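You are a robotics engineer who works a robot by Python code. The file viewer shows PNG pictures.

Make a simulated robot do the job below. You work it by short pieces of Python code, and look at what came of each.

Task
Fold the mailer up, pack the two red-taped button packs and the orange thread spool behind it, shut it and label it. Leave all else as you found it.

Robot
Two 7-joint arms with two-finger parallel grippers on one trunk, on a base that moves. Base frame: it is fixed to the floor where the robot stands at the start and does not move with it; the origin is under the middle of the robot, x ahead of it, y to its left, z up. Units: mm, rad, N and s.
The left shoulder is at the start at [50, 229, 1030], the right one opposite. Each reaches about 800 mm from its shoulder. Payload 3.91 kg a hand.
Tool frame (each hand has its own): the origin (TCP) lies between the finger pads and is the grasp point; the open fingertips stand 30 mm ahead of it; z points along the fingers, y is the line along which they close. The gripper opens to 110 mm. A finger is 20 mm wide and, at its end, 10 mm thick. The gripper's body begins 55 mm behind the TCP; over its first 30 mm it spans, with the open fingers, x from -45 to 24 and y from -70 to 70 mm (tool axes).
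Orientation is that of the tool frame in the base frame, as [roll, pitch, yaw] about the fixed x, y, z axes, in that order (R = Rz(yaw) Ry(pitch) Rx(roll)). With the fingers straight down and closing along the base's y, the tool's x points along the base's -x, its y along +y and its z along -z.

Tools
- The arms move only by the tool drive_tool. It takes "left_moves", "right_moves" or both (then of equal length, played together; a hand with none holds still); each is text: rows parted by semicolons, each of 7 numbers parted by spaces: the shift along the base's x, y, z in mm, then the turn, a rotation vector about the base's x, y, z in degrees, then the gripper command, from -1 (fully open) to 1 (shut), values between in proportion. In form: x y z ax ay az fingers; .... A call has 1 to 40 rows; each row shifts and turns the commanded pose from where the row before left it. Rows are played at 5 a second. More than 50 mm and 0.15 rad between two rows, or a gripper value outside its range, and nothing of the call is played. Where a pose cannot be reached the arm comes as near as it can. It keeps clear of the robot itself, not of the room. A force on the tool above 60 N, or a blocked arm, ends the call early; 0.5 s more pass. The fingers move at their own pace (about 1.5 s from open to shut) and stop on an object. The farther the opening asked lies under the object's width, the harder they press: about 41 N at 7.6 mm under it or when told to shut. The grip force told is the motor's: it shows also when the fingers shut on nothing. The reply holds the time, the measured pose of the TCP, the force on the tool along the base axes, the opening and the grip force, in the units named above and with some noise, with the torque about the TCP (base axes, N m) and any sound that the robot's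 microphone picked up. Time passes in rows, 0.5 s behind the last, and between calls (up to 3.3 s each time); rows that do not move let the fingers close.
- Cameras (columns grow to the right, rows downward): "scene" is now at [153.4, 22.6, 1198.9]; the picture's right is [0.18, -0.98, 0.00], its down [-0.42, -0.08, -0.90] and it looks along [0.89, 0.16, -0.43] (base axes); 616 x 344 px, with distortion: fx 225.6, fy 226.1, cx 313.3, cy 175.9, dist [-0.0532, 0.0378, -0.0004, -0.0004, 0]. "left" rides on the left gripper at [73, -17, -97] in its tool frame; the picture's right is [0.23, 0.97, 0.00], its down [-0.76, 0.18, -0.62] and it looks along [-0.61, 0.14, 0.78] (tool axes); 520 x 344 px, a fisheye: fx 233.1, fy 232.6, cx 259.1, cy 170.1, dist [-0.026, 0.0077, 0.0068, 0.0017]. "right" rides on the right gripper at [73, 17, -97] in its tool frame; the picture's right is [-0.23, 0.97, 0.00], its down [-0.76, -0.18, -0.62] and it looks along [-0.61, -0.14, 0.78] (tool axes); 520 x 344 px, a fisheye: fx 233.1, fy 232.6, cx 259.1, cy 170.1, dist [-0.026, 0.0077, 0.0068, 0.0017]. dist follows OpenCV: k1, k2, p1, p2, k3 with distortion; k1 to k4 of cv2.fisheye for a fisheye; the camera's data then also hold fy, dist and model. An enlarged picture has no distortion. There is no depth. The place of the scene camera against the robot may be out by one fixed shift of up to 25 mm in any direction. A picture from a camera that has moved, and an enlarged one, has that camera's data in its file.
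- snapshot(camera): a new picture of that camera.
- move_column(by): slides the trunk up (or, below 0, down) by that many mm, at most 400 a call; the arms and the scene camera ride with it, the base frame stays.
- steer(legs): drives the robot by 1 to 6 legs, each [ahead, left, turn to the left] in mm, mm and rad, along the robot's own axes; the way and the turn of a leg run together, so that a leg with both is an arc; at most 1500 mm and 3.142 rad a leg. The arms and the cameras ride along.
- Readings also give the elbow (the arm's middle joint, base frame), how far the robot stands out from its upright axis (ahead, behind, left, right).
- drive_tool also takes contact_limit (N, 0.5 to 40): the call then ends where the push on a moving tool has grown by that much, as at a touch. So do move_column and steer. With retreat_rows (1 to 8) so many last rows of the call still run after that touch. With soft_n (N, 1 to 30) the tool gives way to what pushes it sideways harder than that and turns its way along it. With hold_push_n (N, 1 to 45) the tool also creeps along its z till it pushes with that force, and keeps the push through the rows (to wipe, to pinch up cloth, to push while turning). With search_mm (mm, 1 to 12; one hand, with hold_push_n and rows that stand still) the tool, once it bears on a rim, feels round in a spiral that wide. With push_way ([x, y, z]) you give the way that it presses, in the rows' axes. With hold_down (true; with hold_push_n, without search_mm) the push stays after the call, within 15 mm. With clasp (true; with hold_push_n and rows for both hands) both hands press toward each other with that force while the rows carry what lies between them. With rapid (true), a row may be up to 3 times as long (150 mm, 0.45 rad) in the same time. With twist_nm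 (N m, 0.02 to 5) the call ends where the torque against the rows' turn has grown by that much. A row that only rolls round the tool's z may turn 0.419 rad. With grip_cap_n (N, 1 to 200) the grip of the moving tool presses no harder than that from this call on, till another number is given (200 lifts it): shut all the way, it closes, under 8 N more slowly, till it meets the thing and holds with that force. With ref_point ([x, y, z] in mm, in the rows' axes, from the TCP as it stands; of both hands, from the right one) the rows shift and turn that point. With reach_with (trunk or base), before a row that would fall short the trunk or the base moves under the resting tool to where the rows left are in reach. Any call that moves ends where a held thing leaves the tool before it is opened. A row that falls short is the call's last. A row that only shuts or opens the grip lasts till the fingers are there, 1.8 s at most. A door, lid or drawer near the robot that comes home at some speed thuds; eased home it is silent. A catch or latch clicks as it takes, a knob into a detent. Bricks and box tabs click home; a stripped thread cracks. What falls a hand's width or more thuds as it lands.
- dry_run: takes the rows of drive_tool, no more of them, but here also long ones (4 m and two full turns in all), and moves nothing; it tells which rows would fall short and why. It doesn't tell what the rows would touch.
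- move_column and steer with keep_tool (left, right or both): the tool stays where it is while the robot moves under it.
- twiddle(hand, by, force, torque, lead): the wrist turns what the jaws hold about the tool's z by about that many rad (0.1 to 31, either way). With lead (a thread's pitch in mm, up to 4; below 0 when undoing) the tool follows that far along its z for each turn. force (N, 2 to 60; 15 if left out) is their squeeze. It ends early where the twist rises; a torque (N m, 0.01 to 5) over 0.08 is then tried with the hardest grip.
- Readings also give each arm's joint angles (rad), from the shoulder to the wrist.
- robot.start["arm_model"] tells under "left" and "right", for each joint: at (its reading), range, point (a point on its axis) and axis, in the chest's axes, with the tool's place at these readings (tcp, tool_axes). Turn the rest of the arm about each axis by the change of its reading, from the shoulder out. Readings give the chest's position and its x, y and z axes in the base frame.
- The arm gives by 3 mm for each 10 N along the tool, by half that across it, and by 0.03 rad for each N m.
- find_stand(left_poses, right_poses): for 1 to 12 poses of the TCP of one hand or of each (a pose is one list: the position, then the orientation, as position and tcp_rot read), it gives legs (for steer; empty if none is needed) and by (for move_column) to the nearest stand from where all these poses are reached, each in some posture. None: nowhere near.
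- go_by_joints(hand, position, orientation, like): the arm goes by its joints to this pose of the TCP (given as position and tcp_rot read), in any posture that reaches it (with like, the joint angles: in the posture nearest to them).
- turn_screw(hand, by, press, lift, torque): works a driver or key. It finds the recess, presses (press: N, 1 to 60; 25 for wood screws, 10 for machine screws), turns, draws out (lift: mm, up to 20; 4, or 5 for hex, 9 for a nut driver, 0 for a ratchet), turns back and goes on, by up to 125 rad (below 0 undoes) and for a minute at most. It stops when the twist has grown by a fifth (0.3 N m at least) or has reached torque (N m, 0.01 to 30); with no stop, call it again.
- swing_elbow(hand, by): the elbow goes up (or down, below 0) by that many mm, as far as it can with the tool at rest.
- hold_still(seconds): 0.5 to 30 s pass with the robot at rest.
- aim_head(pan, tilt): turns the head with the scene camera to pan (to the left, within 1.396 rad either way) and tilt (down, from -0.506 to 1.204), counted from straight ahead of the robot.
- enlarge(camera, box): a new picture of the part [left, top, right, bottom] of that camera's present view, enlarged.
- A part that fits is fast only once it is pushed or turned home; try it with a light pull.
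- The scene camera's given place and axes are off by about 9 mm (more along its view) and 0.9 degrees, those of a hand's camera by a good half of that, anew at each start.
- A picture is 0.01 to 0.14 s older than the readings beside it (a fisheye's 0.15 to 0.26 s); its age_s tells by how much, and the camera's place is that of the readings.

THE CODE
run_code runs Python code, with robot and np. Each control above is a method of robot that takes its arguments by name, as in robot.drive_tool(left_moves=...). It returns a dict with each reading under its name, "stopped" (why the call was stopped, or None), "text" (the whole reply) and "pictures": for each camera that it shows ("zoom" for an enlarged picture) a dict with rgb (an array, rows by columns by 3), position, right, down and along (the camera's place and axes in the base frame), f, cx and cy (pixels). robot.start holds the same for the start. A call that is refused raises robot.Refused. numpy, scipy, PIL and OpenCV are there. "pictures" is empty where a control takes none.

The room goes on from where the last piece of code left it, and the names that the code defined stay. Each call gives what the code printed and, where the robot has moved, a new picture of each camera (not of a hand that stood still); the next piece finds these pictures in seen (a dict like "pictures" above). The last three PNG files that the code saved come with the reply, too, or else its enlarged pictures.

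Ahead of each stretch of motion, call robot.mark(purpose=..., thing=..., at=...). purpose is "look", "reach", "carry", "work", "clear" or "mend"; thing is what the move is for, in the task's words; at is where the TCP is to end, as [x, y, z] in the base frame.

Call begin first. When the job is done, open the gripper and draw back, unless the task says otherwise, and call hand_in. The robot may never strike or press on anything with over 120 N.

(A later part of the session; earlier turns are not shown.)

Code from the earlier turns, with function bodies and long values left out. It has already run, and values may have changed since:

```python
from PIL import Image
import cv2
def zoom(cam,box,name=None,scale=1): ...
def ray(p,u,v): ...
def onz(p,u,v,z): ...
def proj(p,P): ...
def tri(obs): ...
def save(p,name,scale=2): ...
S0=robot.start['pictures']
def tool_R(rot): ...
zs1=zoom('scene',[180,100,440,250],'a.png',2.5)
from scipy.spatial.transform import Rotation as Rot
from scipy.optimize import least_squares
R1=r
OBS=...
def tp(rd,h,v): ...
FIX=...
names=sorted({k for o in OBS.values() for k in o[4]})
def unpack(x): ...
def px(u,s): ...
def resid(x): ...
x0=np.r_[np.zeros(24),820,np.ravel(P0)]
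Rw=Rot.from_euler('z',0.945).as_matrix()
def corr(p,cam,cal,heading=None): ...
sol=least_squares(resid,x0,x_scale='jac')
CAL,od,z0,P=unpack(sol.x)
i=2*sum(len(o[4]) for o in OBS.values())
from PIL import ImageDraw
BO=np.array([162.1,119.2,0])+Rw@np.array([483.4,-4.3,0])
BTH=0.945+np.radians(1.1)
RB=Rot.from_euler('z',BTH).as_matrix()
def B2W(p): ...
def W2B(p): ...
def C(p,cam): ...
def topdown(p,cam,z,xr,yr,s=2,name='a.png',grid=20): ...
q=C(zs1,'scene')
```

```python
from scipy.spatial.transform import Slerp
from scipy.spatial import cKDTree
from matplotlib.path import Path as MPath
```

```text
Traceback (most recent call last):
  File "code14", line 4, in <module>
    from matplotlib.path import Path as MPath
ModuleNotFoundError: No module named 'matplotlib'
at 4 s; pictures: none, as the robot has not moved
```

```python
from scipy.spatial.transform import Slerp
from scipy.spatial import cKDTree
ZT=799.0; TH=3.0
def mir(p): return [(x,-y) for x,y in p]
def mirx(p): return [(-x,y) for x,y in p]
PAN={}  # name:(parent, hinge point, axis, polygon) in flat-blank coordinates
PAN['base']=(None,None,None,[(-66,-108),(66,-108),(66,108),(-66,108)])
PAN['F']=('base',(-66,0),(0,1,0),[(-66,-105),(-66,105),(-128.5,105),(-128.5,11),(-118,0),(-128.5,-11),(-128.5,-105)])
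PAN['B']=('base',(66,0),(0,-1,0),[(66,-105),(66,105),(128.5,105),(128.5,-105)])
ear=[(69,105),(69,162.5),(72,166),(111.5,166),(124.3,142),(126.5,105)]
for s,n in((1,'L'),(-1,'R')):
    m=(lambda p:p) if s==1 else mir
    PAN['eB'+n]=('B',(0,105*s),(s,0,0),m(ear))
    PAN['eF'+n]=('F',(0,105*s),(s,0,0),m(mirx(ear)))
    PAN['o'+n]=('base',(0,108*s),(s,0,0),m([(-66,108),(66,108),(67.4,113),(67.4,171),(-67.4,171),(-67.4,113)]))
    PAN['t'+n]=('o'+n,(0,171*s),(s,0,0),m([(-63,171),(63,171),(63,178),(-63,178)]))
    PAN['i'+n]=('t'+n,(0,178*s),(s,0,0),m([(-63,178),(63,178),(60.5,237.7),(48,237.7),(46,241),(24,241),(22,237.7),(-22,237.7),(-24,241),(-46,241),(-48,237.7),(-60.5,237.7)]))
PAN['lid']=('B',(128.5,0),(0,-1,0),[(128.5,-97),(128.5,97),(257,97),(257,-97)])
for s,n in((1,'L'),(-1,'R')):
    m=(lambda p:p) if s==1 else mir
    PAN['d'+n]=('lid',(0,97*s),(s,0,0),m([(131,97),(133,107),(139,117),(150,128),(166,139),(185,150),(232,150),(250,97)]))
PAN['tuck']=('lid',(257,0),(0,-1,0),[(257,-91.5),(257,91.5),(295,91.5),(308,86),(314,72),(314,-72),(308,-86),(295,-91.5)])
HZ=1.5  # hinge height in the board
def panT(ang,pose=(0,0,0)):
    T={}
    for n,(par,hp,ax,poly) in PAN.items():
        if par is None:
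            T[n]=(Rot.from_euler('z',pose[2],degrees=True).as_matrix(),np.array([pose[0],pose[1],0.]));continue
        R=Rot.from_rotvec(np.array(ax,float)*np.radians(ang.get(n,0))).as_matrix(); h=np.array([hp[0],hp[1],HZ])
        Rp,tp_=T[par]; T[n]=(Rp@R,Rp@(h-R@h)+tp_)
    return T
def ppt(n,xy,ang,pose=(0,0,0),z=3.0):
    R,t=panT(ang,pose)[n]; return R@np.array([xy[0],xy[1],z])+t
# B frame from here on: z measured from the bench top
BO[2]=ZT
def ppts(n,step=4):
    poly=np.array(PAN[n][3],np.float32); lo,hi=poly.min(0),poly.max(0)
    g=[(x,y) for x in np.arange(lo[0],hi[0]+.1,step) for y in np.arange(lo[1],hi[1]+.1,step) if cv2.pointPolygonTest(poly,(float(x),float(y)),False)>=0]
    for a,b in zip(poly,np.roll(poly,-1,0)):
        k=max(1,int(np.linalg.norm(b-a)/2)); g+=[tuple(a+(b-a)*i/k) for i in range(k)]
    g=np.array(g,float); return np.c_[g,np.full(len(g),1.5)]
PPTS={n:ppts(n) for n in PAN}
def hand_boxes(h,gap):
    s=1 if h=='right' else -1; g=gap/2
    b={'f+':([-10,g,8],[10,g+10,30]),'f-':([-10,-g-10,8],[10,-g,30]),'f+u':([-10,g,-55],[10,g+17,8]),'f-u':([-10,-g-17,-55],[10,-g,8]),
       'rail':([-45,-70,-85],[24,70,-55]),'body':([-45,-65,-120],[35,65,-85]),'wrist':([-45,-45,-235],[45,45,-120]),'cam':([50,17*s-24,-130],[105,17*s+24,-85])}
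    return {k:(np.array(a,float),np.array(c,float)) for k,(a,c) in b.items()}
def draw_lines(p,cam,segs,name,scale=2,cols=None):
    q=C(p,cam); im=Image.fromarray(p['rgb']); im=im.resize((int(im.width*scale),int(im.height*scale)),Image.LANCZOS); d=ImageDraw.Draw(im,'RGBA')
    for i,(a,b) in enumerate(segs):
        Pw=np.linspace(a,b,10)
        if ((Pw-q['position'])@q['along']).min()<5: continue
        uv=(proj(q,Pw)+0.5)*scale-0.5
        d.line([tuple(x) for x in uv],fill=(255,0,0,170) if cols is None else cols[i],width=1)
    im.save(name)
def box_segs(lo,hi,R,t):
    cs=np.array([[x,y,z] for x in(lo[0],hi[0]) for y in(lo[1],hi[1]) for z in(lo[2],hi[2])])@R.T+t
    return [(cs[i],cs[j]) for i in range(8) for j in range(i+1,8) if (i^j) in(1,2,4)]
def hand_segs(rd,h):
    return [s for lo,hi in hand_boxes(h,rd[h+'_finger_gap']).values() for s in box_segs(lo,hi,tool_R(rd[h+'_tcp_rot']),np.array(rd[h+'_position']))]
def blank_segs(ang,pose=(0,0,0),z=3.0,only=None):
    T=panT(ang,pose);out=[]
    for n in PAN:
        if only and n not in only: continue
        R,t=T[n];V=B2W(np.array([[x,y,z] for x,y in PAN[n][3]])@R.T+t)
        out+=list(zip(V,np.roll(V,-1,0)))
    return out
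draw_lines(S0['scene'],'scene',hand_segs(robot.start,'left')+hand_segs(robot.start,'right'),'a.png',2.5)
draw_lines(zs1,'scene',blank_segs({}),'b.png',2.5)
```

```text
at 4 s; pictures: a.png, b.png
```

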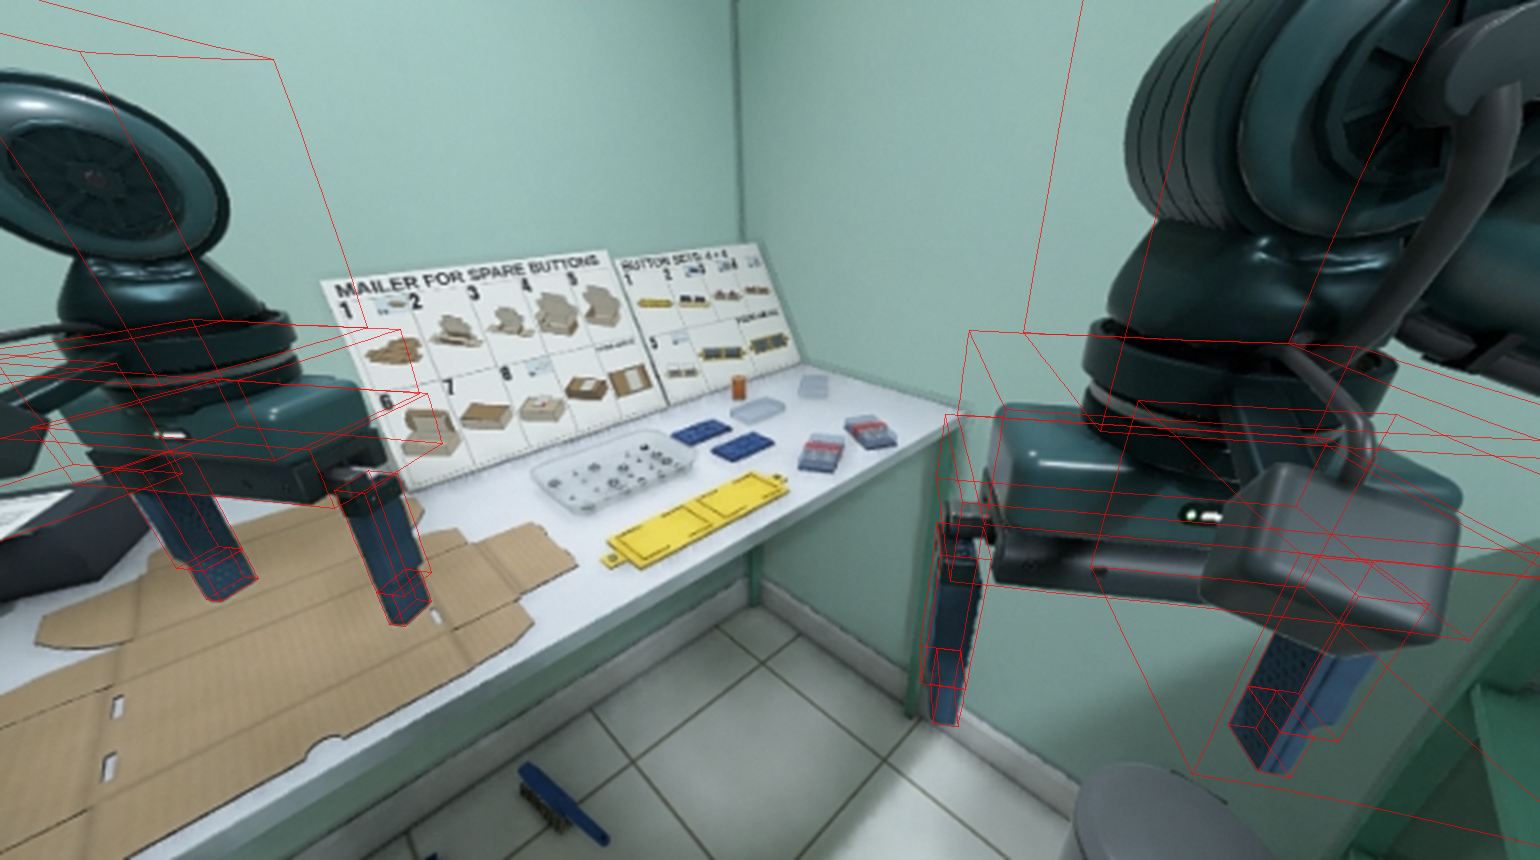

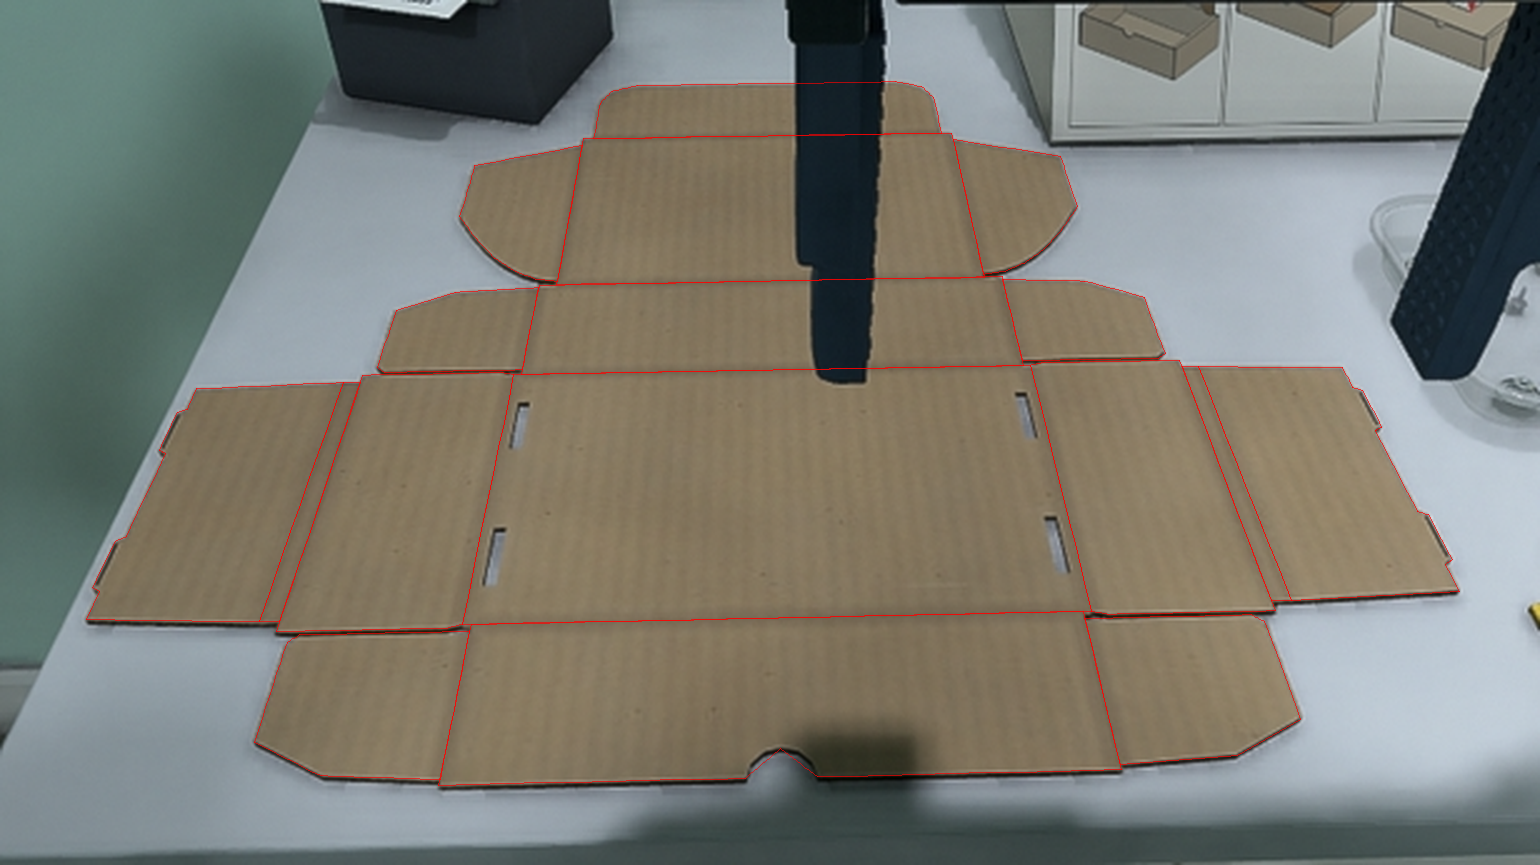

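```python
def unit(v): v=np.array(v,float); return v/np.linalg.norm(v)
def ori(z,x):
    z=unit(z); x=np.array(x,float); x=unit(x-z*(x@z)); return np.array([x,np.cross(z,x),z]).T
def rot(ax,deg): return Rot.from_rotvec(unit(ax)*np.radians(deg)).as_matrix()
def gcmd(gap): return float(np.clip(1-2*gap/110,-1,1))
LAST=[R1]
def meas(h,rd=None):
    rd=rd or LAST[0]
    return W2B(rd[h+'_position']),RB.T@tool_R(rd[h+'_tcp_rot'])
CMD={h:[*meas(h),110.] for h in('left','right')}
def at(pt,R,loc,gap): # pose that puts tool point loc at pt
    return [np.array(pt,float)-R@np.array(loc,float),R,float(gap)]
def rowstr(h,poses,start=None):
    p0,R0,_=start or CMD[h]; out=[]
    for p,R,g in poses:
        d=RB@(p-p0); w=np.degrees(RB@Rot.from_matrix(R@R0.T).as_rotvec())
        out.append(' '.join('%.3f'%v for v in(*d,*w))+' %.4f'%gcmd(g)); p0,R0=p,R
    return '; '.join(out)
from scipy.interpolate import PchipInterpolator
def path(start,wps,step=35,dang=0.13,n=None,ease=True):
    W=[start]+list(wps)
    ds=[max(np.linalg.norm(b[0]-a[0])/step,Rot.from_matrix(b[1]@a[1].T).magnitude()/dang,abs(b[2]-a[2])/30,1e-3) for a,b in zip(W,W[1:])]
    s=np.r_[0,np.cumsum(ds)]
    if n is None: n=int(np.ceil(s[-1]*(1.12 if ease else 1)))+(1 if ease else 0)
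    u=np.arange(1,n+1)/n
    if ease:
        a=min(0.3,1.2/n); vv=1/(1-a)
        u=np.where(u<a,vv*u*u/(2*a),np.where(u>1-a,1-vv*(1-u)**2/(2*a),vv*(u-a/2)))
    t=np.clip(u*s[-1],0,s[-1])
    Pp=PchipInterpolator(s,np.array([w[0] for w in W]))(t) if len(W)>2 else np.array([W[0][0]+(W[1][0]-W[0][0])*x/s[-1] for x in t])
    Rs=Slerp(s,Rot.from_matrix([w[1] for w in W]))(t).as_matrix()
    G=np.interp(t,s,[w[2] for w in W])
    return [[Pp[i],Rs[i],G[i]] for i in range(n)]
def show(rd):
    o=['t=%.1f stopped=%s'%(rd['time_s'],rd['stopped'])]
    for h in('left','right'):
        p,R=meas(h,rd)
        e=Rot.from_matrix(R@CMD[h][1].T).as_rotvec()
        o.append('%s p=%s err=%s aerr=%s gap=%.1f gf=%.1f F=%s T=%s q=%s'%(h,p.round(1),(p-CMD[h][0]).round(1),np.degrees(e).round(1),rd[h+'_finger_gap'],rd[h+'_gripper_force'],(RB.T@np.array(rd[h+'_ft_force'])).round(1),(RB.T@np.array(rd[h+'_ft_torque'])).round(2),np.round(rd[h+'_joint angles'],2)))
    known=('time_s','left_','right_','trunk travel','robot x','stands out','chest','head pan')
    o+=[l for l in rd['text'].split('\n') if not l.startswith(known) or 'mean' in l]
    o.append('chest z %.1f'%rd['chest position'][2])
    print('\n'.join(o))
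def drive(left=None,right=None,sync=(),quiet=False,**kw):
    a={}
    if left is not None: a['left_moves']=rowstr('left',left)
    if right is not None: a['right_moves']=rowstr('right',right)
    if 'push_way' in kw: kw['push_way']=[float(v) for v in RB@np.array(kw['push_way'],float)]
    rd=robot.drive_tool(**a,**kw); LAST[0]=rd
    for h,m in(('left',left),('right',right)):
        if m is not None: CMD[h]=[m[-1][0].copy(),m[-1][1].copy(),m[-1][2]]
    if not quiet: show(rd)
    for h,m in(('left',left),('right',right)):
        if m is not None and (rd['stopped'] or 'hold_push_n' in kw or 'soft_n' in kw or h in sync): CMD[h][:2]=meas(h)
    return rd
def dry(left=None,right=None):
    a={}
    if left is not None: a['left_moves']=rowstr('left',left)
    if right is not None: a['right_moves']=rowstr('right',right)
    rd=robot.dry_run(**a); print(rd['text']); return rd
def mark(purpose,thing,p): robot.mark(purpose=purpose,thing=thing,at=[float(v) for v in B2W(p).round(1)])
def clear(h,poses,ang,pose=(0,0,0),skip=(),parts=None):
    T=panT(ang,pose); best={}
    for i,(p,R,g) in enumerate(poses):
        for n in PAN:
            if n in skip: continue
            Q=((PPTS[n]@T[n][0].T+T[n][1])-p)@R
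            for k,(lo,hi) in hand_boxes(h,g).items():
                if parts and k not in parts: continue
                d=np.linalg.norm(np.maximum(np.maximum(lo-Q,Q-hi),0),axis=1).min()-1.5
                if d<best.get((k,n),(1e9,))[0]: best[(k,n)]=(round(d,1),i)
    return sorted([(v[0],k,v[1]) for k,v in best.items() if v[0]<8])
def hand_boxes(h,gap):
    s=1 if h=='right' else -1; g=gap/2
    b={'f+':([-10,g,8],[10,g+10,30]),'f-':([-10,-g-10,8],[10,-g,30]),'f+u':([-10,g,-55],[10,g+15,8]),'f-u':([-10,-g-15,-55],[10,-g,8]),
       'rail':([-24,-max(48,g+15),-72],[24,max(48,g+15),-55]),'body':([-45,-56,-105],[26,56,-72]),'wrist':([-45,-45,-235],[45,45,-105]),'cam':([55,17*s-24,-130],[105,17*s+24,-88])}
    return {k:(np.array(a,float),np.array(c,float)) for k,(a,c) in b.items()}
sh=np.array([-130,-30,0.])
def S(w): return [w[0]+sh,w[1],w[2]]
RHL=ori([0,-np.sin(np.radians(52)),-np.cos(np.radians(52))],[-1,0,0])
HL=at([-5,95,3],RHL,[0,10,30],0)
Rv=ori([0,0,-1],[0,1,0])  # right hand: camera to the left, tool +y ahead
print(CMD, RHL.round(2),Rv.round(2),HL[0])
fw=at([-129,-30,1],rot([0,1,0],-5)@Rv,[0,-55,30],110)
tk=at([316,-55,1],rot([0,1,0],3)@Rv,[0,55,30],110)
dry(left=[S(HL)],right=[S(fw)])
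dry(left=[S(HL)]*3,right=[S(fw),S(at([0,-55,150],Rv,[0,0,30],110)),S(tk)])
```

```text
{'left': [array([-111.0231106 ,  333.18433203,  196.4       ]), array([[-9.99826914e-01,  1.86048914e-02, -1.10262570e-05],
       [ 1.86048947e-02,  9.99826738e-01, -5.92550975e-04],
       [ 2.71050543e-20, -5.92653555e-04, -9.99999824e-01]]), 110.0], 'right': [array([-143.65323055,  -73.58873157,  213.5       ]), array([[-9.99787205e-01,  2.06060762e-02,  9.66970437e-04],
       [ 2.06044997e-02,  9.99786404e-01, -1.61291928e-03],
       [-9.99999833e-04, -1.59265212e-03, -9.99998232e-01]]), 110.0]} [[-1.    0.    0.  ]
 [ 0.    0.62 -0.79]
 [ 0.   -0.79 -0.62]] [[ 0.  1.  0.]
 [ 1. -0.  0.]
 [ 0.  0. -1.]] [ -5.         112.48370785  29.3499518 ]
every row is in reach
every row is in reach
at 4 s; pictures: scene
```

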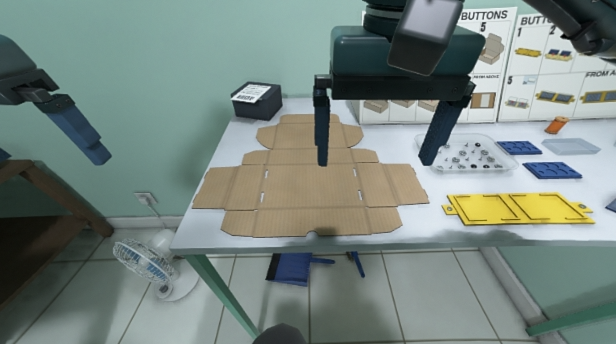

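```python
for sx,sy in((-90,-30),(-105,-30),(-115,-30),(-115,0)):
    sh=np.array([sx,sy,0.]); print(sh)
    dry(right=[S(fw),S(at([0,-55,150],Rv,[0,0,30],110)),S(tk)])
```

```text
[-90. -30.   0.]
right hand would fall short: row 3 (row 3: the arm is stretched; short by 26.0 mm and 0.0 rad; no clear posture reaches the last pose from here; it does with the base 100.0 mm ahead and 0.0 to the left; it does with the tool turned by [0.524, 0.087, -0.017] rad about the base axes; with reach_with the robot looks for a place from which the rows are in reach)
[-105.  -30.    0.]
right hand would fall short: row 3 (row 3: the arm is stretched; short by 10.0 mm and 0.0 rad; no clear posture reaches the last pose from here; it does with the base 100.0 mm ahead and 0.0 to the left; it does with the tool turned by [0.524, 0.087, -0.017] rad about the base axes; with reach_with the robot looks for a place from which the rows are in reach)
[-115.  -30.    0.]
every row is in reach
[-115.    0.    0.]
right hand would fall short: row 3 (row 3: the arm is stretched; short by 7.0 mm and 0.0 rad; no clear posture reaches the last pose from here; it does with the base 100.0 mm ahead and 0.0 to the left; it does with the tool turned by [0.524, 0.087, -0.017] rad about the base axes; with reach_with the robot looks for a place from which the rows are in reach)
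at 4 s; pictures: scene
```

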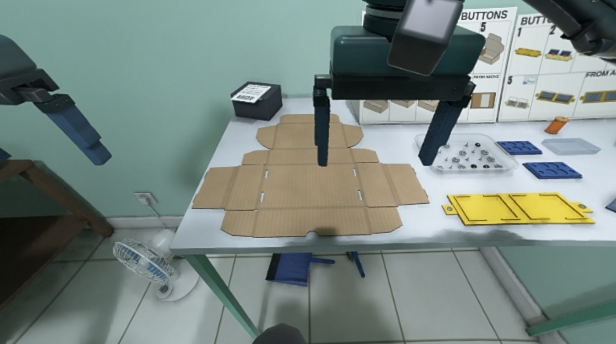

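```python
mark('reach','mailer',[0,0,200])
r=robot.steer(legs=[[135,24,0.019]]); LAST[0]=r
print(r['text'])
r=robot.aim_head(pan=-0.05,tilt=0.92); LAST[0]=r
for h in CMD: CMD[h][:2]=meas(h)
show(r)
zs=zoom('scene',[130,70,480,300],'a.png',2.5)
draw_lines(zs,'scene',blank_segs({}),'a.png',2.5)
```

```text
time_s: 9.9
left_position: [152.8, 711.1, 995.4]
left_tcp_rot: [-3.141, -0.001, -2.178]
left_ft_force: [0.6, -0.5, -0.8]
left_ft_torque: [0.01, 0.02, -0.01]
left_finger_gap: 110.0
left_gripper_force: 0.0
left_joint angles: [-0.29, 2.11, 0.538, 1.986, 2.119, -1.532, 0.63]
left_elbow: [-124.5, 595.5, 1188.8]
right_position: [473.9, 456.7, 1012.0]
right_tcp_rot: [-3.141, -0.001, -2.18]
right_ft_force: [0.6, 0.0, -0.1]
right_ft_torque: [0.0, -0.01, 0.01]
right_finger_gap: 110.0
right_gripper_force: 0.1
right_joint angles: [1.689, 0.468, -1.105, 1.972, -1.248, 1.997, -1.541]
right_elbow: [688.8, 293.4, 1070.0]
trunk travel left (down, up): [-250.0, 253.0]
robot x, y, heading: [212.3, 222.3, 0.962]
stands out: [415.0, 295.0, 564.0, 420.0]
chest position: [209.6, 222.1, 1029.8]
chest axes: [[0.5718, 0.8204, 0.0], [-0.8204, 0.5718, 0.0], [0.0, 0.0, 1.0]]
head pan, tilt: [0.002, 0.75]
stops so far: 1
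stopped in leg 1: the robot was blocked (the scanner: something stands in the base's way); the commanded pose is now the measured one
t=11.0 stopped=None
left p=[ -2.2 358.6 196.4] err=[0. 0. 0.] aerr=[0. 0. 0.] gap=110.0 gf=0.0 F=[-0.2  0.5  0.6] T=[-0.05  0.02  0.  ] q=[-0.29  2.11  0.54  1.99  2.12 -1.53  0.63]
right p=[-28.2 -50.2 213. ] err=[0. 0. 0.] aerr=[0. 0. 0.] gap=110.0 gf=0.0 F=[-0.2  0.3 -0.1] T=[0.01 0.01 0.  ] q=[ 1.69  0.47 -1.1   1.97 -1.25  2.   -1.54]
stops so far: 1
chest z 1029.8
at 11 s; pictures: scene, right, left, a.png
```

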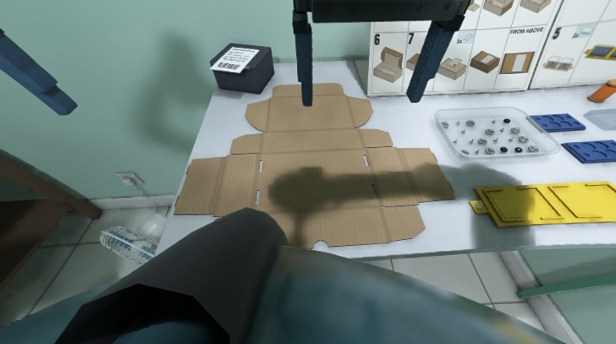

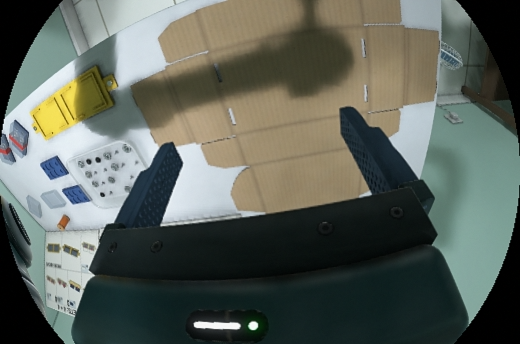

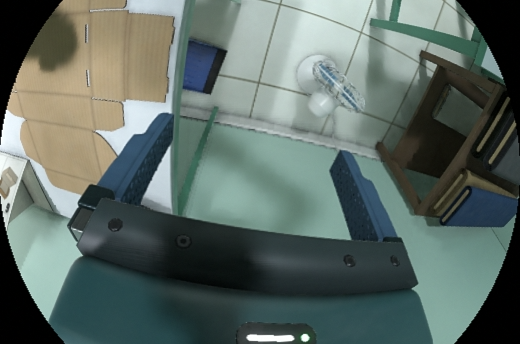

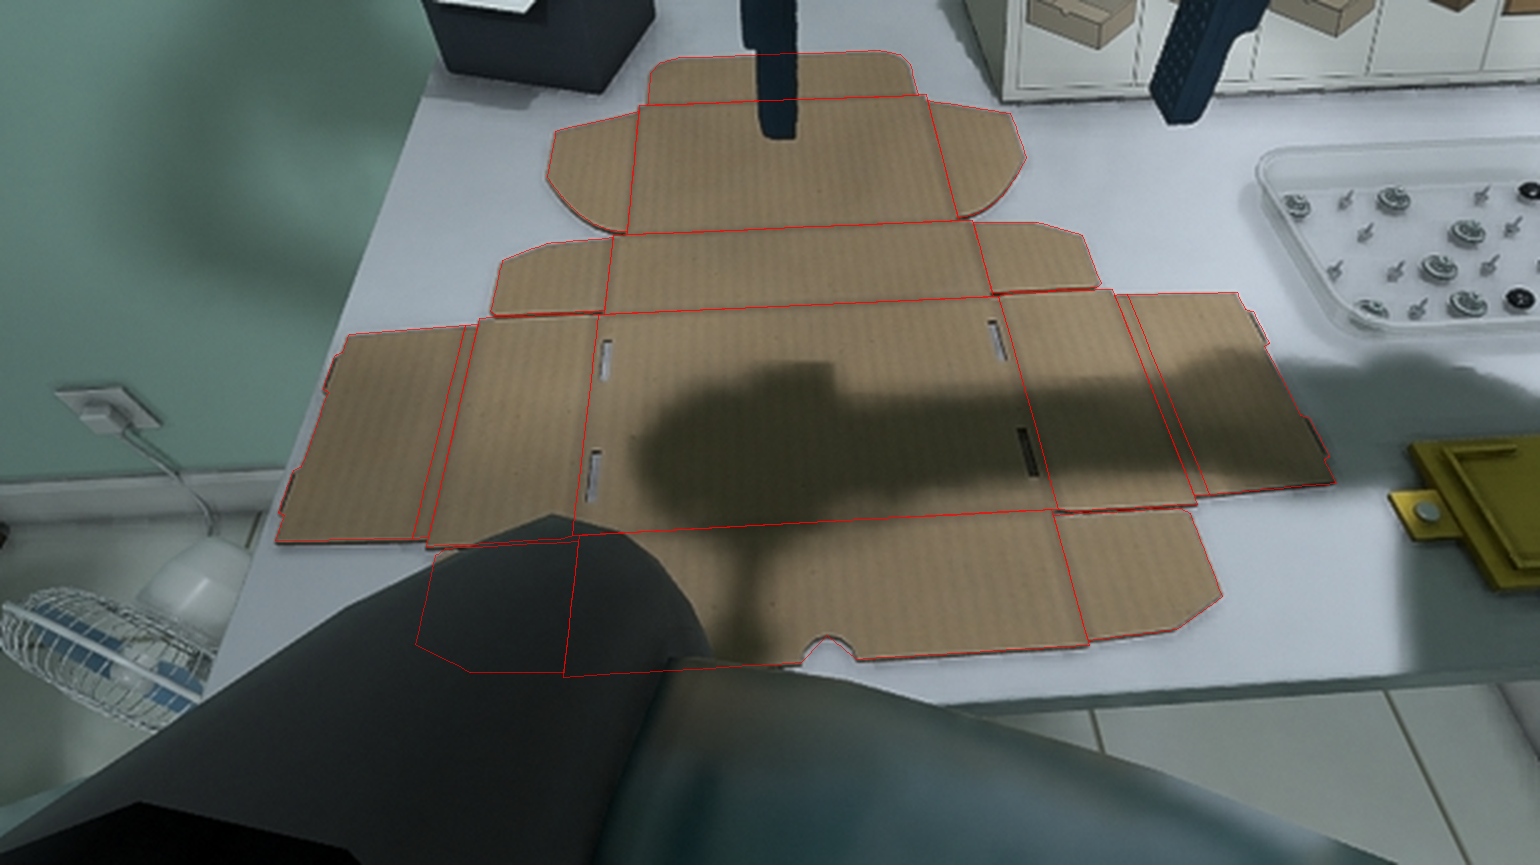

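```python
Rf=rot([0,1,0],-3)@Rv
fw0=at([-134,-24,12],Rf,[0,-55,30],110)
HL0=[HL[0]+[0,0,9],RHL,0.]
n=14
mL=path(CMD['left'],[[np.array([-5,190,95.]),Slerp([0,1],Rot.from_matrix([CMD['left'][1],RHL]))(0.8).as_matrix(),20.],HL0],n=n+2)
mR=path(CMD['right'],[fw0],n=n+2)
dry(left=mL,right=mR)
print(clear('left',mL,{}),clear('right',mR,{}))
```

```text
every row is in reach
[] []
at 11 s; pictures: scene
```

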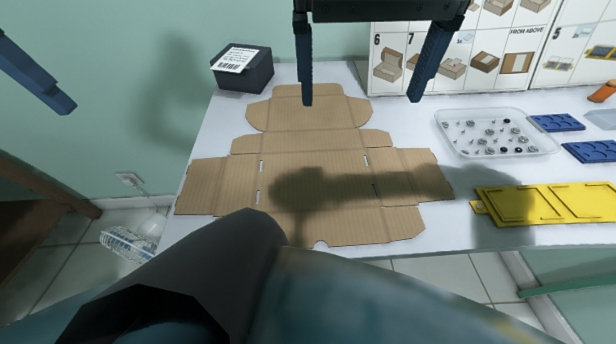

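```python
mark('reach','mailer',HL[0])
r=drive(left=mL,right=mR)
r=drive(left=[CMD['left']]*3,hold_push_n=14,push_way=[0,0,-1],hold_down=True)
p,R=meas('left'); print('tip',p+R@[0,10,30])
```

```text
t=14.7 stopped=None
left p=[ -3.9 113.   36.9] err=[ 1.1  0.5 -1.4] aerr=[ 0.1 -0.1  0.1] gap=0.0 gf=31.1 F=[ 0.4 -1.1 -0.5] T=[-0.01  0.01  0.01] q=[-1.16  2.24  0.8   2.15  2.55 -0.38  0.33]
right p=[-81.4 -23.1  44.3] err=[-0.8  0.9 -0.5] aerr=[-0.3 -0.2 -0.1] gap=110.0 gf=0.1 F=[-0.9  0.4 -0.2] T=[-0.02 -0.    0.01] q=[ 1.72  0.46 -1.69  2.29 -1.56  1.46  0.26]
left joints allow a turn about the tool's z of: [3.316, -2.793]
right joints allow a turn about the tool's z of: [2.618, -3.142]
stops so far: 1
chest z 1030.2
t=15.7 stopped=None
left p=[ -5.2 113.4  28.5] err=[-0.2  0.9 -9.8] aerr=[-0.3 -0.2  0.2] gap=0.0 gf=31.2 F=[-1.5  0.2 11.4] T=[-0.21  0.06  0.01] q=[-1.18  2.25  0.78  2.14  2.62 -0.35  0.24]
right p=[-81.6 -23.1  44.7] err=[-0.9  0.9 -0.1] aerr=[-0.3 -0.3  0. ] gap=110.0 gf=0.0 F=[ 0.2 -1.  -1.1] T=[0.01 0.03 0.02] q=[ 1.72  0.46 -1.69  2.29 -1.56  1.46  0.26]
left_mean force: [-0.82, -0.68, 4.09]
right_mean force: [-0.07, 0.18, -0.08]
left joints allow a turn about the tool's z of: [3.142, -2.967]
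stops so far: 1
chest z 1029.7
tip [-5.02034398 95.81341561  2.23829165]
at 16 s; pictures: scene, right, left
```

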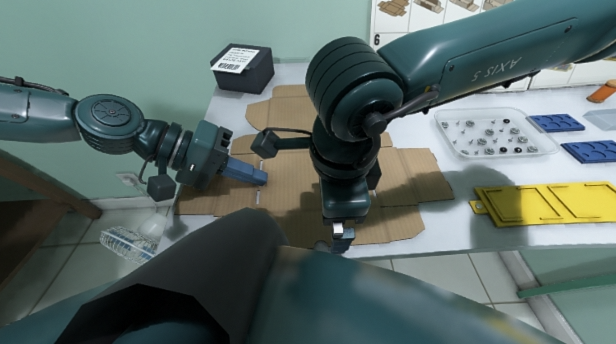

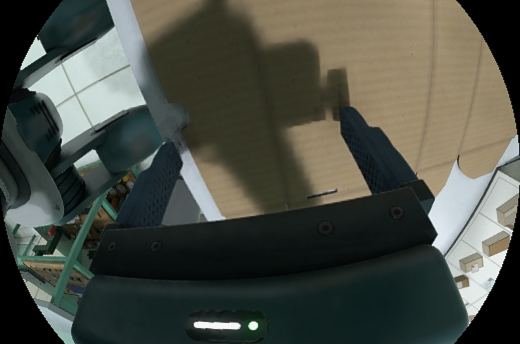

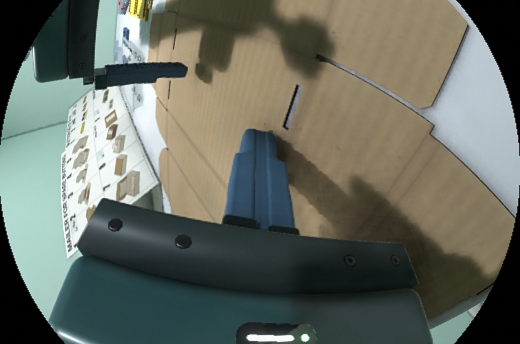

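```python
def shift(h,ds,gap=None):
    p,R,g=CMD[h]; out=[]; p=p.copy()
    for d in ds:
        p=p+np.array(d,float); out.append([p,R,g if gap is None else gap])
    return out
def tip(h,loc,rd=None):
    p,R=meas(h,rd); return p+R@np.array(loc,float)
mark('reach','mailer front wall',at([-129,-24,0.5],Rf,[0,-55,30],110)[0])
r=drive(right=shift('right',[[0,0,-4]]*2+[[0,0,-1.5]]*1+[[0,0,-1]]*6),contact_limit=2.5)
print(tip('right',[0,-55,30]),tip('right',[0,55,30]))
z=zoom('right',[130,70,250,190],'a.png',2)
```

```text
t=17.2 stopped=stopped in row 5 (right hand): the force on the tool changed by as much as was asked; the commanded pose now lies on the row's line, as far along as the tool got
left p=[ -5.1 113.6  28.1] err=[ 0.   0.1 -0.4] aerr=[-0.2 -0.1 -0.1] gap=0.0 gf=31.2 F=[-1.1  1.4 13.6] T=[-0.21  0.04 -0.02] q=[-1.15  2.26  0.75  2.14  2.69 -0.34  0.18]
right p=[-80.2 -22.6  34.6] err=[0.5 1.4 5.3] aerr=[-0.2  0.   0. ] gap=110.0 gf=0.0 F=[-0.5 -0.6  0.1] T=[0.   0.09 0.  ] q=[ 1.71  0.45 -1.72  2.29 -1.58  1.44  0.26]
right joints allow a turn about the tool's z of: [2.618, -3.142]
stops so far: 1
stopped in row 5 (right hand): the force on the tool changed by as much as was asked; the commanded pose now lies on the row's line, as far along as the tool got
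chest z 1028.4
[-133.56908613  -22.74698244    1.80384328] [-23.71545288 -22.72373688   7.47647242]
at 17 s; pictures: scene, right, a.png
```

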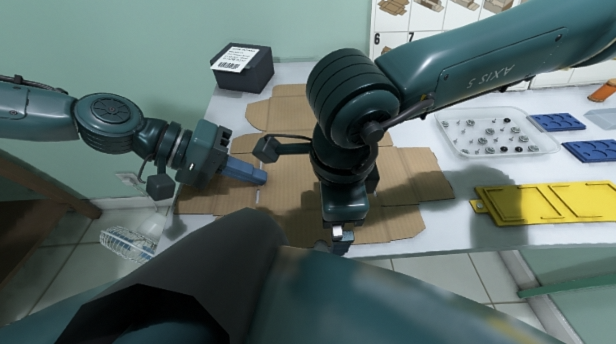

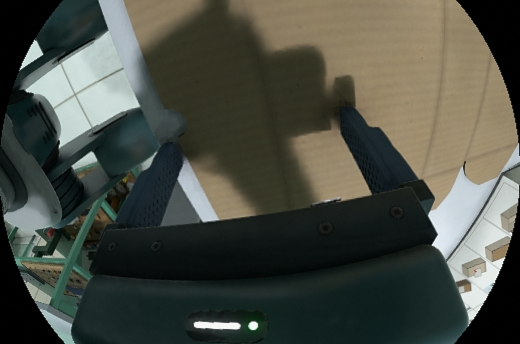

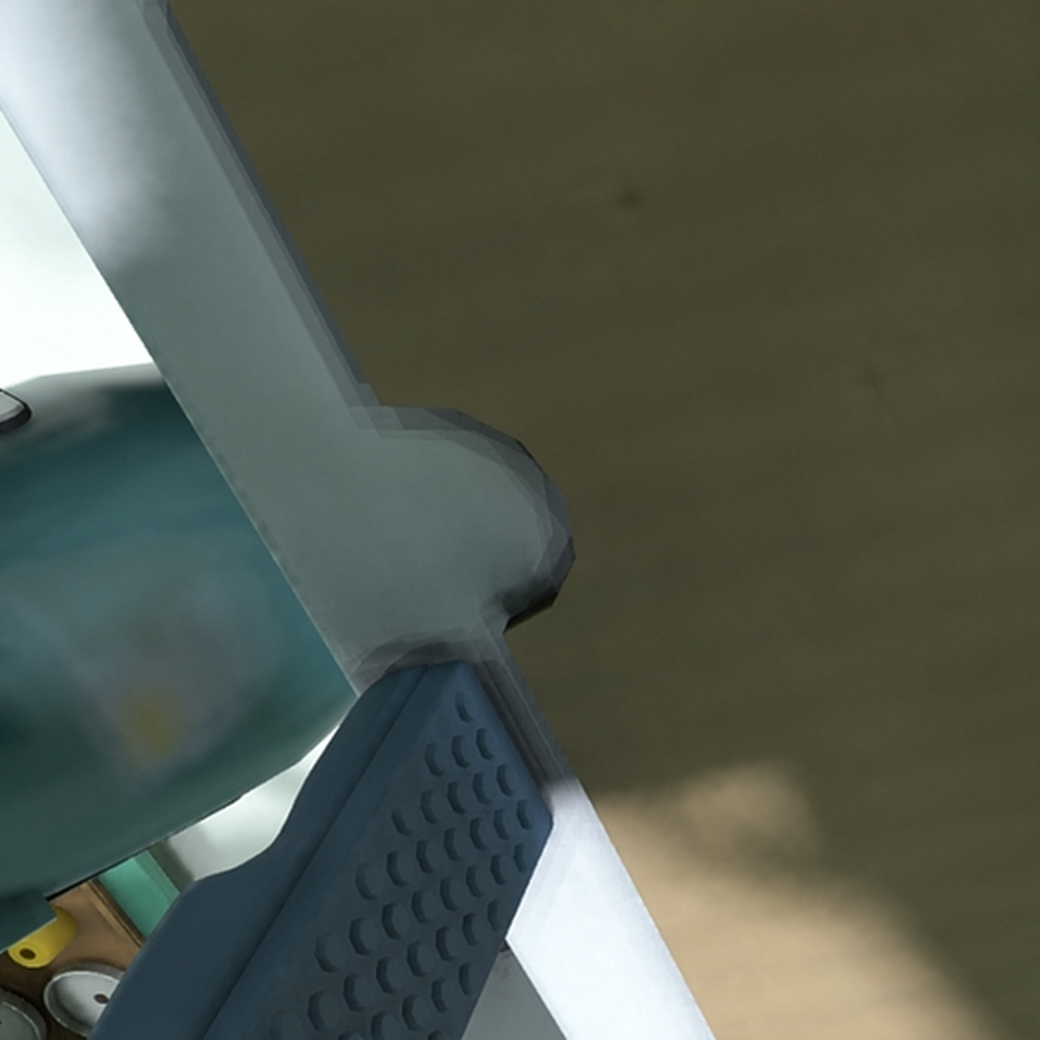

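```python
ZT=800.0; BO[2]=ZT
for h in CMD: CMD[h][0]=CMD[h][0]-[0,0,1]
r=drive(right=shift('right',[[2.5,0,0.1]]+[[1,0,0]]*7),contact_limit=2.0)
print(tip('right',[0,-55,30]))
z=zoom('right',[130,70,250,190],'a.png',2)
```

```text
t=18.5 stopped=stopped in row 4 (right hand): the force on the tool changed by as much as was asked; the commanded pose now lies on the row's line, as far along as the tool got
left p=[ -5.1 113.5  27.1] err=[ 0.1  0.1 -0.4] aerr=[-0.2 -0.1 -0.1] gap=0.0 gf=31.2 F=[-1.7  1.4 13.6] T=[-0.18  0.06 -0.04] q=[-1.15  2.26  0.75  2.14  2.69 -0.34  0.18]
right p=[-78.9 -23.4  33.8] err=[-8.2 -0.8  0.1] aerr=[-0.1 -0.3  0. ] gap=110.0 gf=0.0 F=[ 0.4 -0.4  0.1] T=[-0.03  0.05 -0.02] q=[ 1.71  0.46 -1.72  2.28 -1.58  1.44  0.25]
right joints allow a turn about the tool's z of: [2.618, -3.142]
stops so far: 1
stopped in row 4 (right hand): the force on the tool changed by as much as was asked; the commanded pose now lies on the row's line, as far along as the tool got
chest z 1028.4
[-132.11337625  -23.58929412    0.73750664]
at 18 s; pictures: scene, a.png
```

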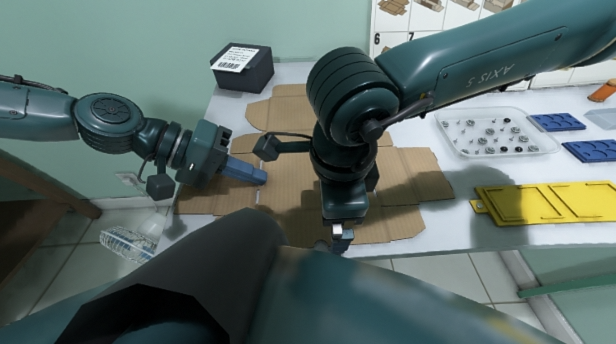

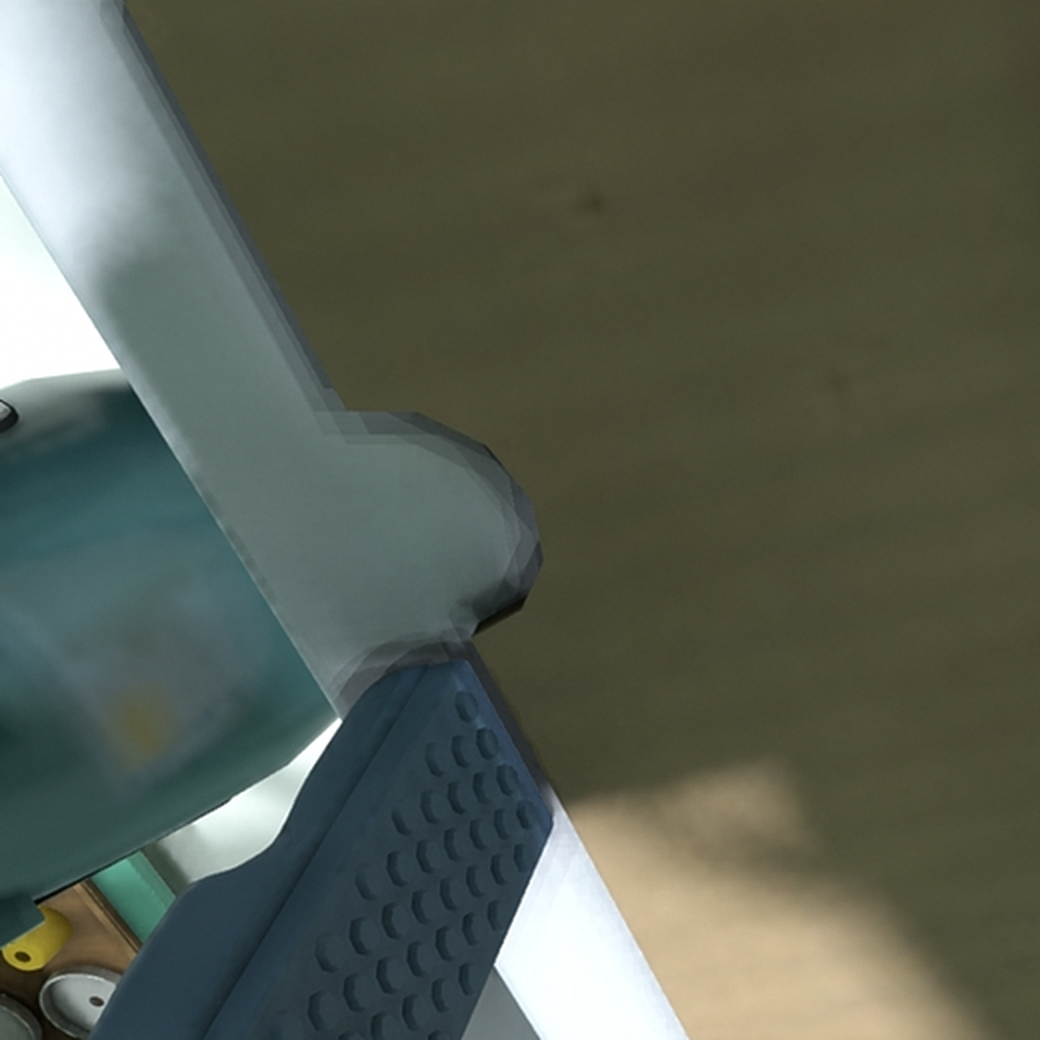

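```python
def onB(p,cam,uv,s,zb): return W2B(onz(C(p,cam),*px(uv,s),ZT+zb))
for uv in((465,661),(552,820)): print('pad',onB(z,'right',uv,2,0.7).round(2))
for uv in((473,640),(553,786),(688,1038),(330,385),(125,0)): print('edge',onB(z,'right',uv,2,3).round(2),onB(z,'right',uv,2,4.5).round(2))
print(tip('right',[10,-55,30]),tip('right',[-10,-55,30]))
for i in range(5):
    s=robot.snapshot(camera='right'); print(s.get('right_position'),s.get('right_ft_force'),s.get('time_s'),s['pictures']['right']['position'])
```

```text
pad [-129.84  -12.93    0.7 ]
pad [-129.91  -31.41    0.7 ]
edge [-127.05  -10.03    3.  ] [-126.31   -9.32    4.5 ]
edge [-126.99  -26.32    3.  ] [-126.25  -25.42    4.5 ]
edge [-127.17  -60.43    3.  ] [-126.43  -59.13    4.5 ]
edge [-127.39   13.91    3.  ] [-126.64   14.34    4.5 ]
edge [-127.07   41.84    3.  ] [-126.33   41.94    4.5 ]
[-132.11342677  -13.58941912    0.68750685] [-132.11332574  -33.58916912    0.78750644]
None None None [370.1 482.3 931.3]
None None None [370.1 482.3 931.3]
None None None [370.1 482.3 931.3]
None None None [370.1 482.3 931.3]
None None None [370.1 482.3 931.3]
at 18 s; pictures: none, as the robot has not moved
```

```python
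r=drive(right=shift('right',[[1.6,0,0.3],[1.8,0,0],[0,0,0],[0,0,0],[0,0,0]]))
print(tip('right',[0,-55,30]))
z=zoom('right',[130,70,250,190],'a.png',2)
```

```text
t=19.5 stopped=None
left p=[ -4.9 113.4  27.1] err=[ 0.3 -0.1 -0.4] aerr=[-0.2 -0.1 -0.1] gap=0.0 gf=30.7 F=[-1.   1.8 13.9] T=[-0.22  0.03  0.01] q=[-1.15  2.26  0.75  2.14  2.69 -0.34  0.18]
right p=[-75.3 -22.1  33. ] err=[ 0.2  1.4 -1.1] aerr=[-0.   0.3  0.2] gap=110.0 gf=0.0 F=[-2.8 -0.7  0.3] T=[-0.03  0.15  0.01] q=[ 1.71  0.46 -1.72  2.27 -1.58  1.44  0.23]
left_mean force: [-1.72, -0.27, 13.03]
right_mean force: [-1.31, -2.4, 0.01]
right joints allow a turn about the tool's z of: [2.793, -3.142]
stops so far: 1
chest z 1028.4
[-128.72398132  -22.4316334     0.20399087]
at 20 s; pictures: scene, a.png
```

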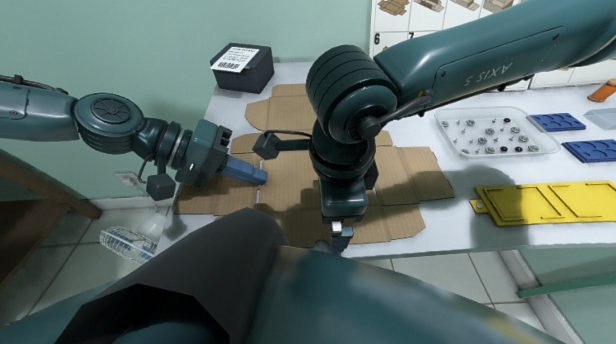

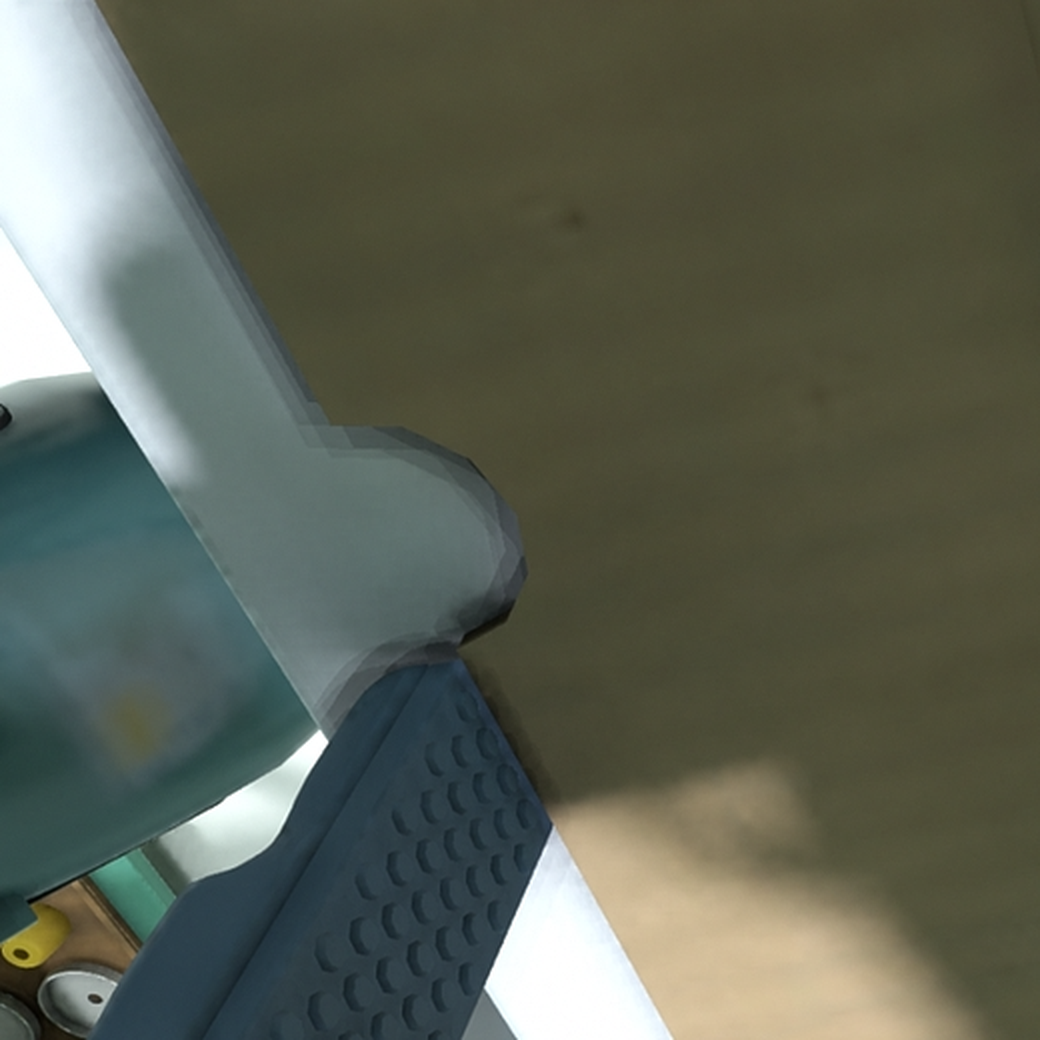

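```python
p0=CMD['right'][0].copy(); R0=CMD['right'][1]
def arcF(th,dr): 
    t=np.radians(th); r_=62.7-dr; a=np.radians(-0.8)+t
    return p0+np.array([62.7-r_*np.cos(a),0,r_*np.sin(a)+62.7*np.sin(np.radians(0.8))])
m=[[arcF(t,d),R0,110.] for t,d in((3,.3),(9,.5),(17,.6),(26,.7),(35,.7),(44,.7),(52,.7),(57,.7))]
m+=[m[-1]]*2
mark('work','mailer front wall',m[-1][0])
r=drive(right=m)
print(tip('right',[0,-55,30]))
z=zoom('right',[110,20,330,220],'a.png',2)
```

```text
t=21.6 stopped=None
left p=[ -4.7 113.3  27.1] err=[ 0.5 -0.2 -0.4] aerr=[-0.2 -0.1 -0.1] gap=0.0 gf=30.9 F=[-0.   0.2 13.5] T=[-0.24  0.04  0.04] q=[-1.15  2.26  0.75  2.14  2.69 -0.34  0.18]
right p=[-46.9 -23.6  87.1] err=[ 0.4 -0.2  0.6] aerr=[-0.1 -0.1  0. ] gap=110.0 gf=0.0 F=[ 0.1 -0.1 -0.3] T=[-0.01 -0.01  0.01] q=[ 1.79  0.48 -1.61  2.17 -1.43  1.52  0.11]
left_mean force: [-0.93, 0.15, 13.28]
right_mean force: [0.06, -0.43, 0.5]
right joints allow a turn about the tool's z of: [2.967, -3.142]
stops so far: 1
chest z 1028.4
[-100.06517885  -23.8039973    53.98449091]
at 22 s; pictures: scene, right, a.png
```

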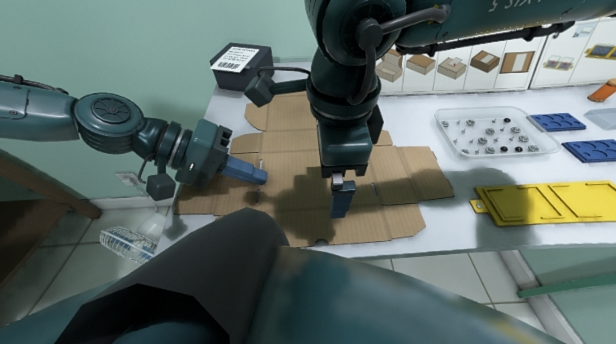

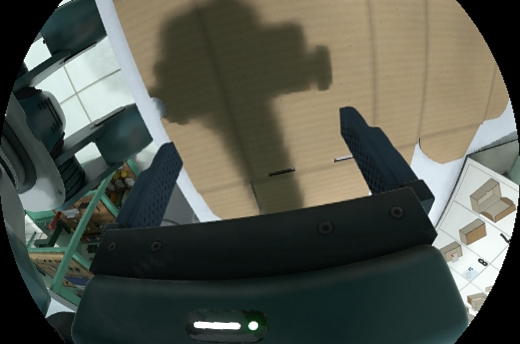

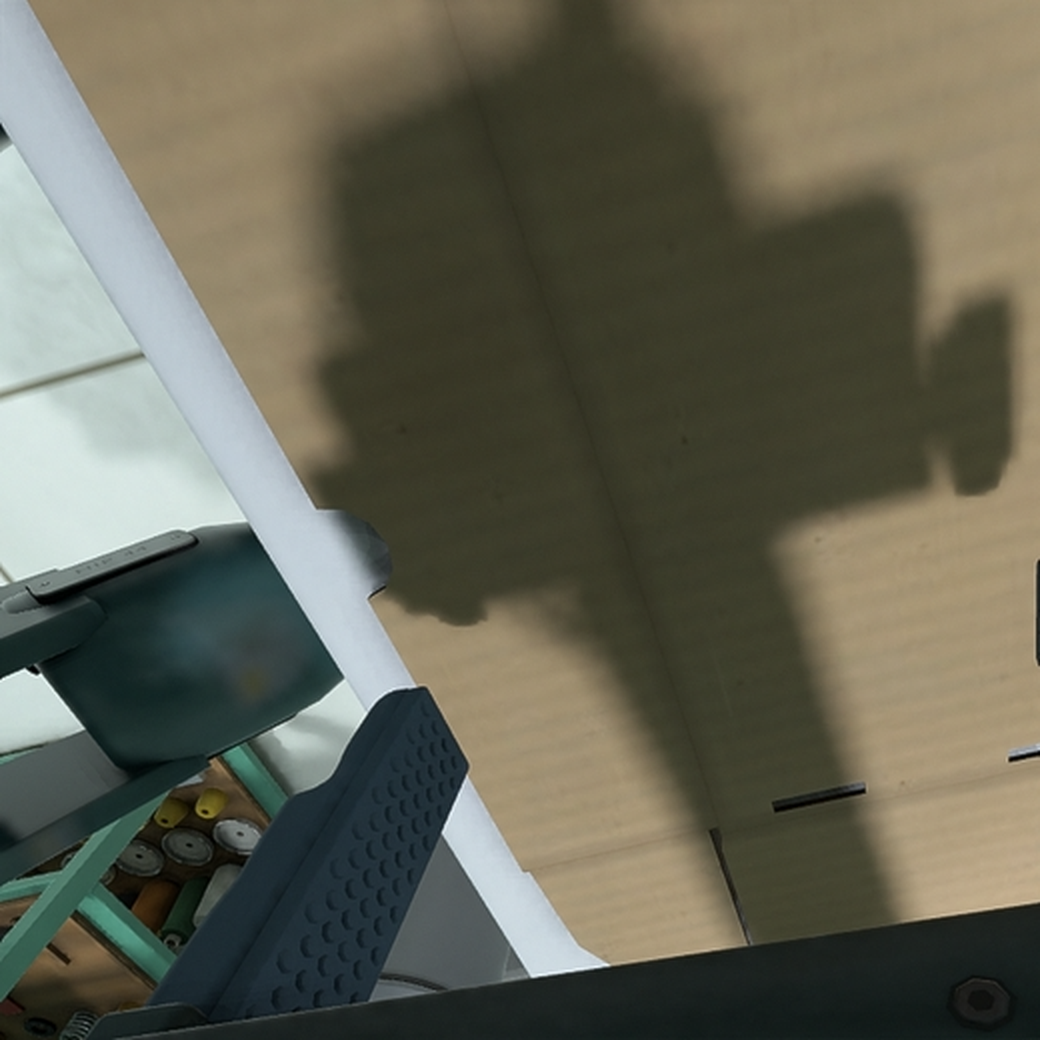

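```python
zs=zoom('scene',[290,140,470,260],'b.png',2.5)
draw_lines(zs,'scene',blank_segs({}),'b.png',2.5)
draw_lines(z,'right',blank_segs({}),'a.png',2.2)
```

```text
at 22 s; pictures: b.png, a.png
```

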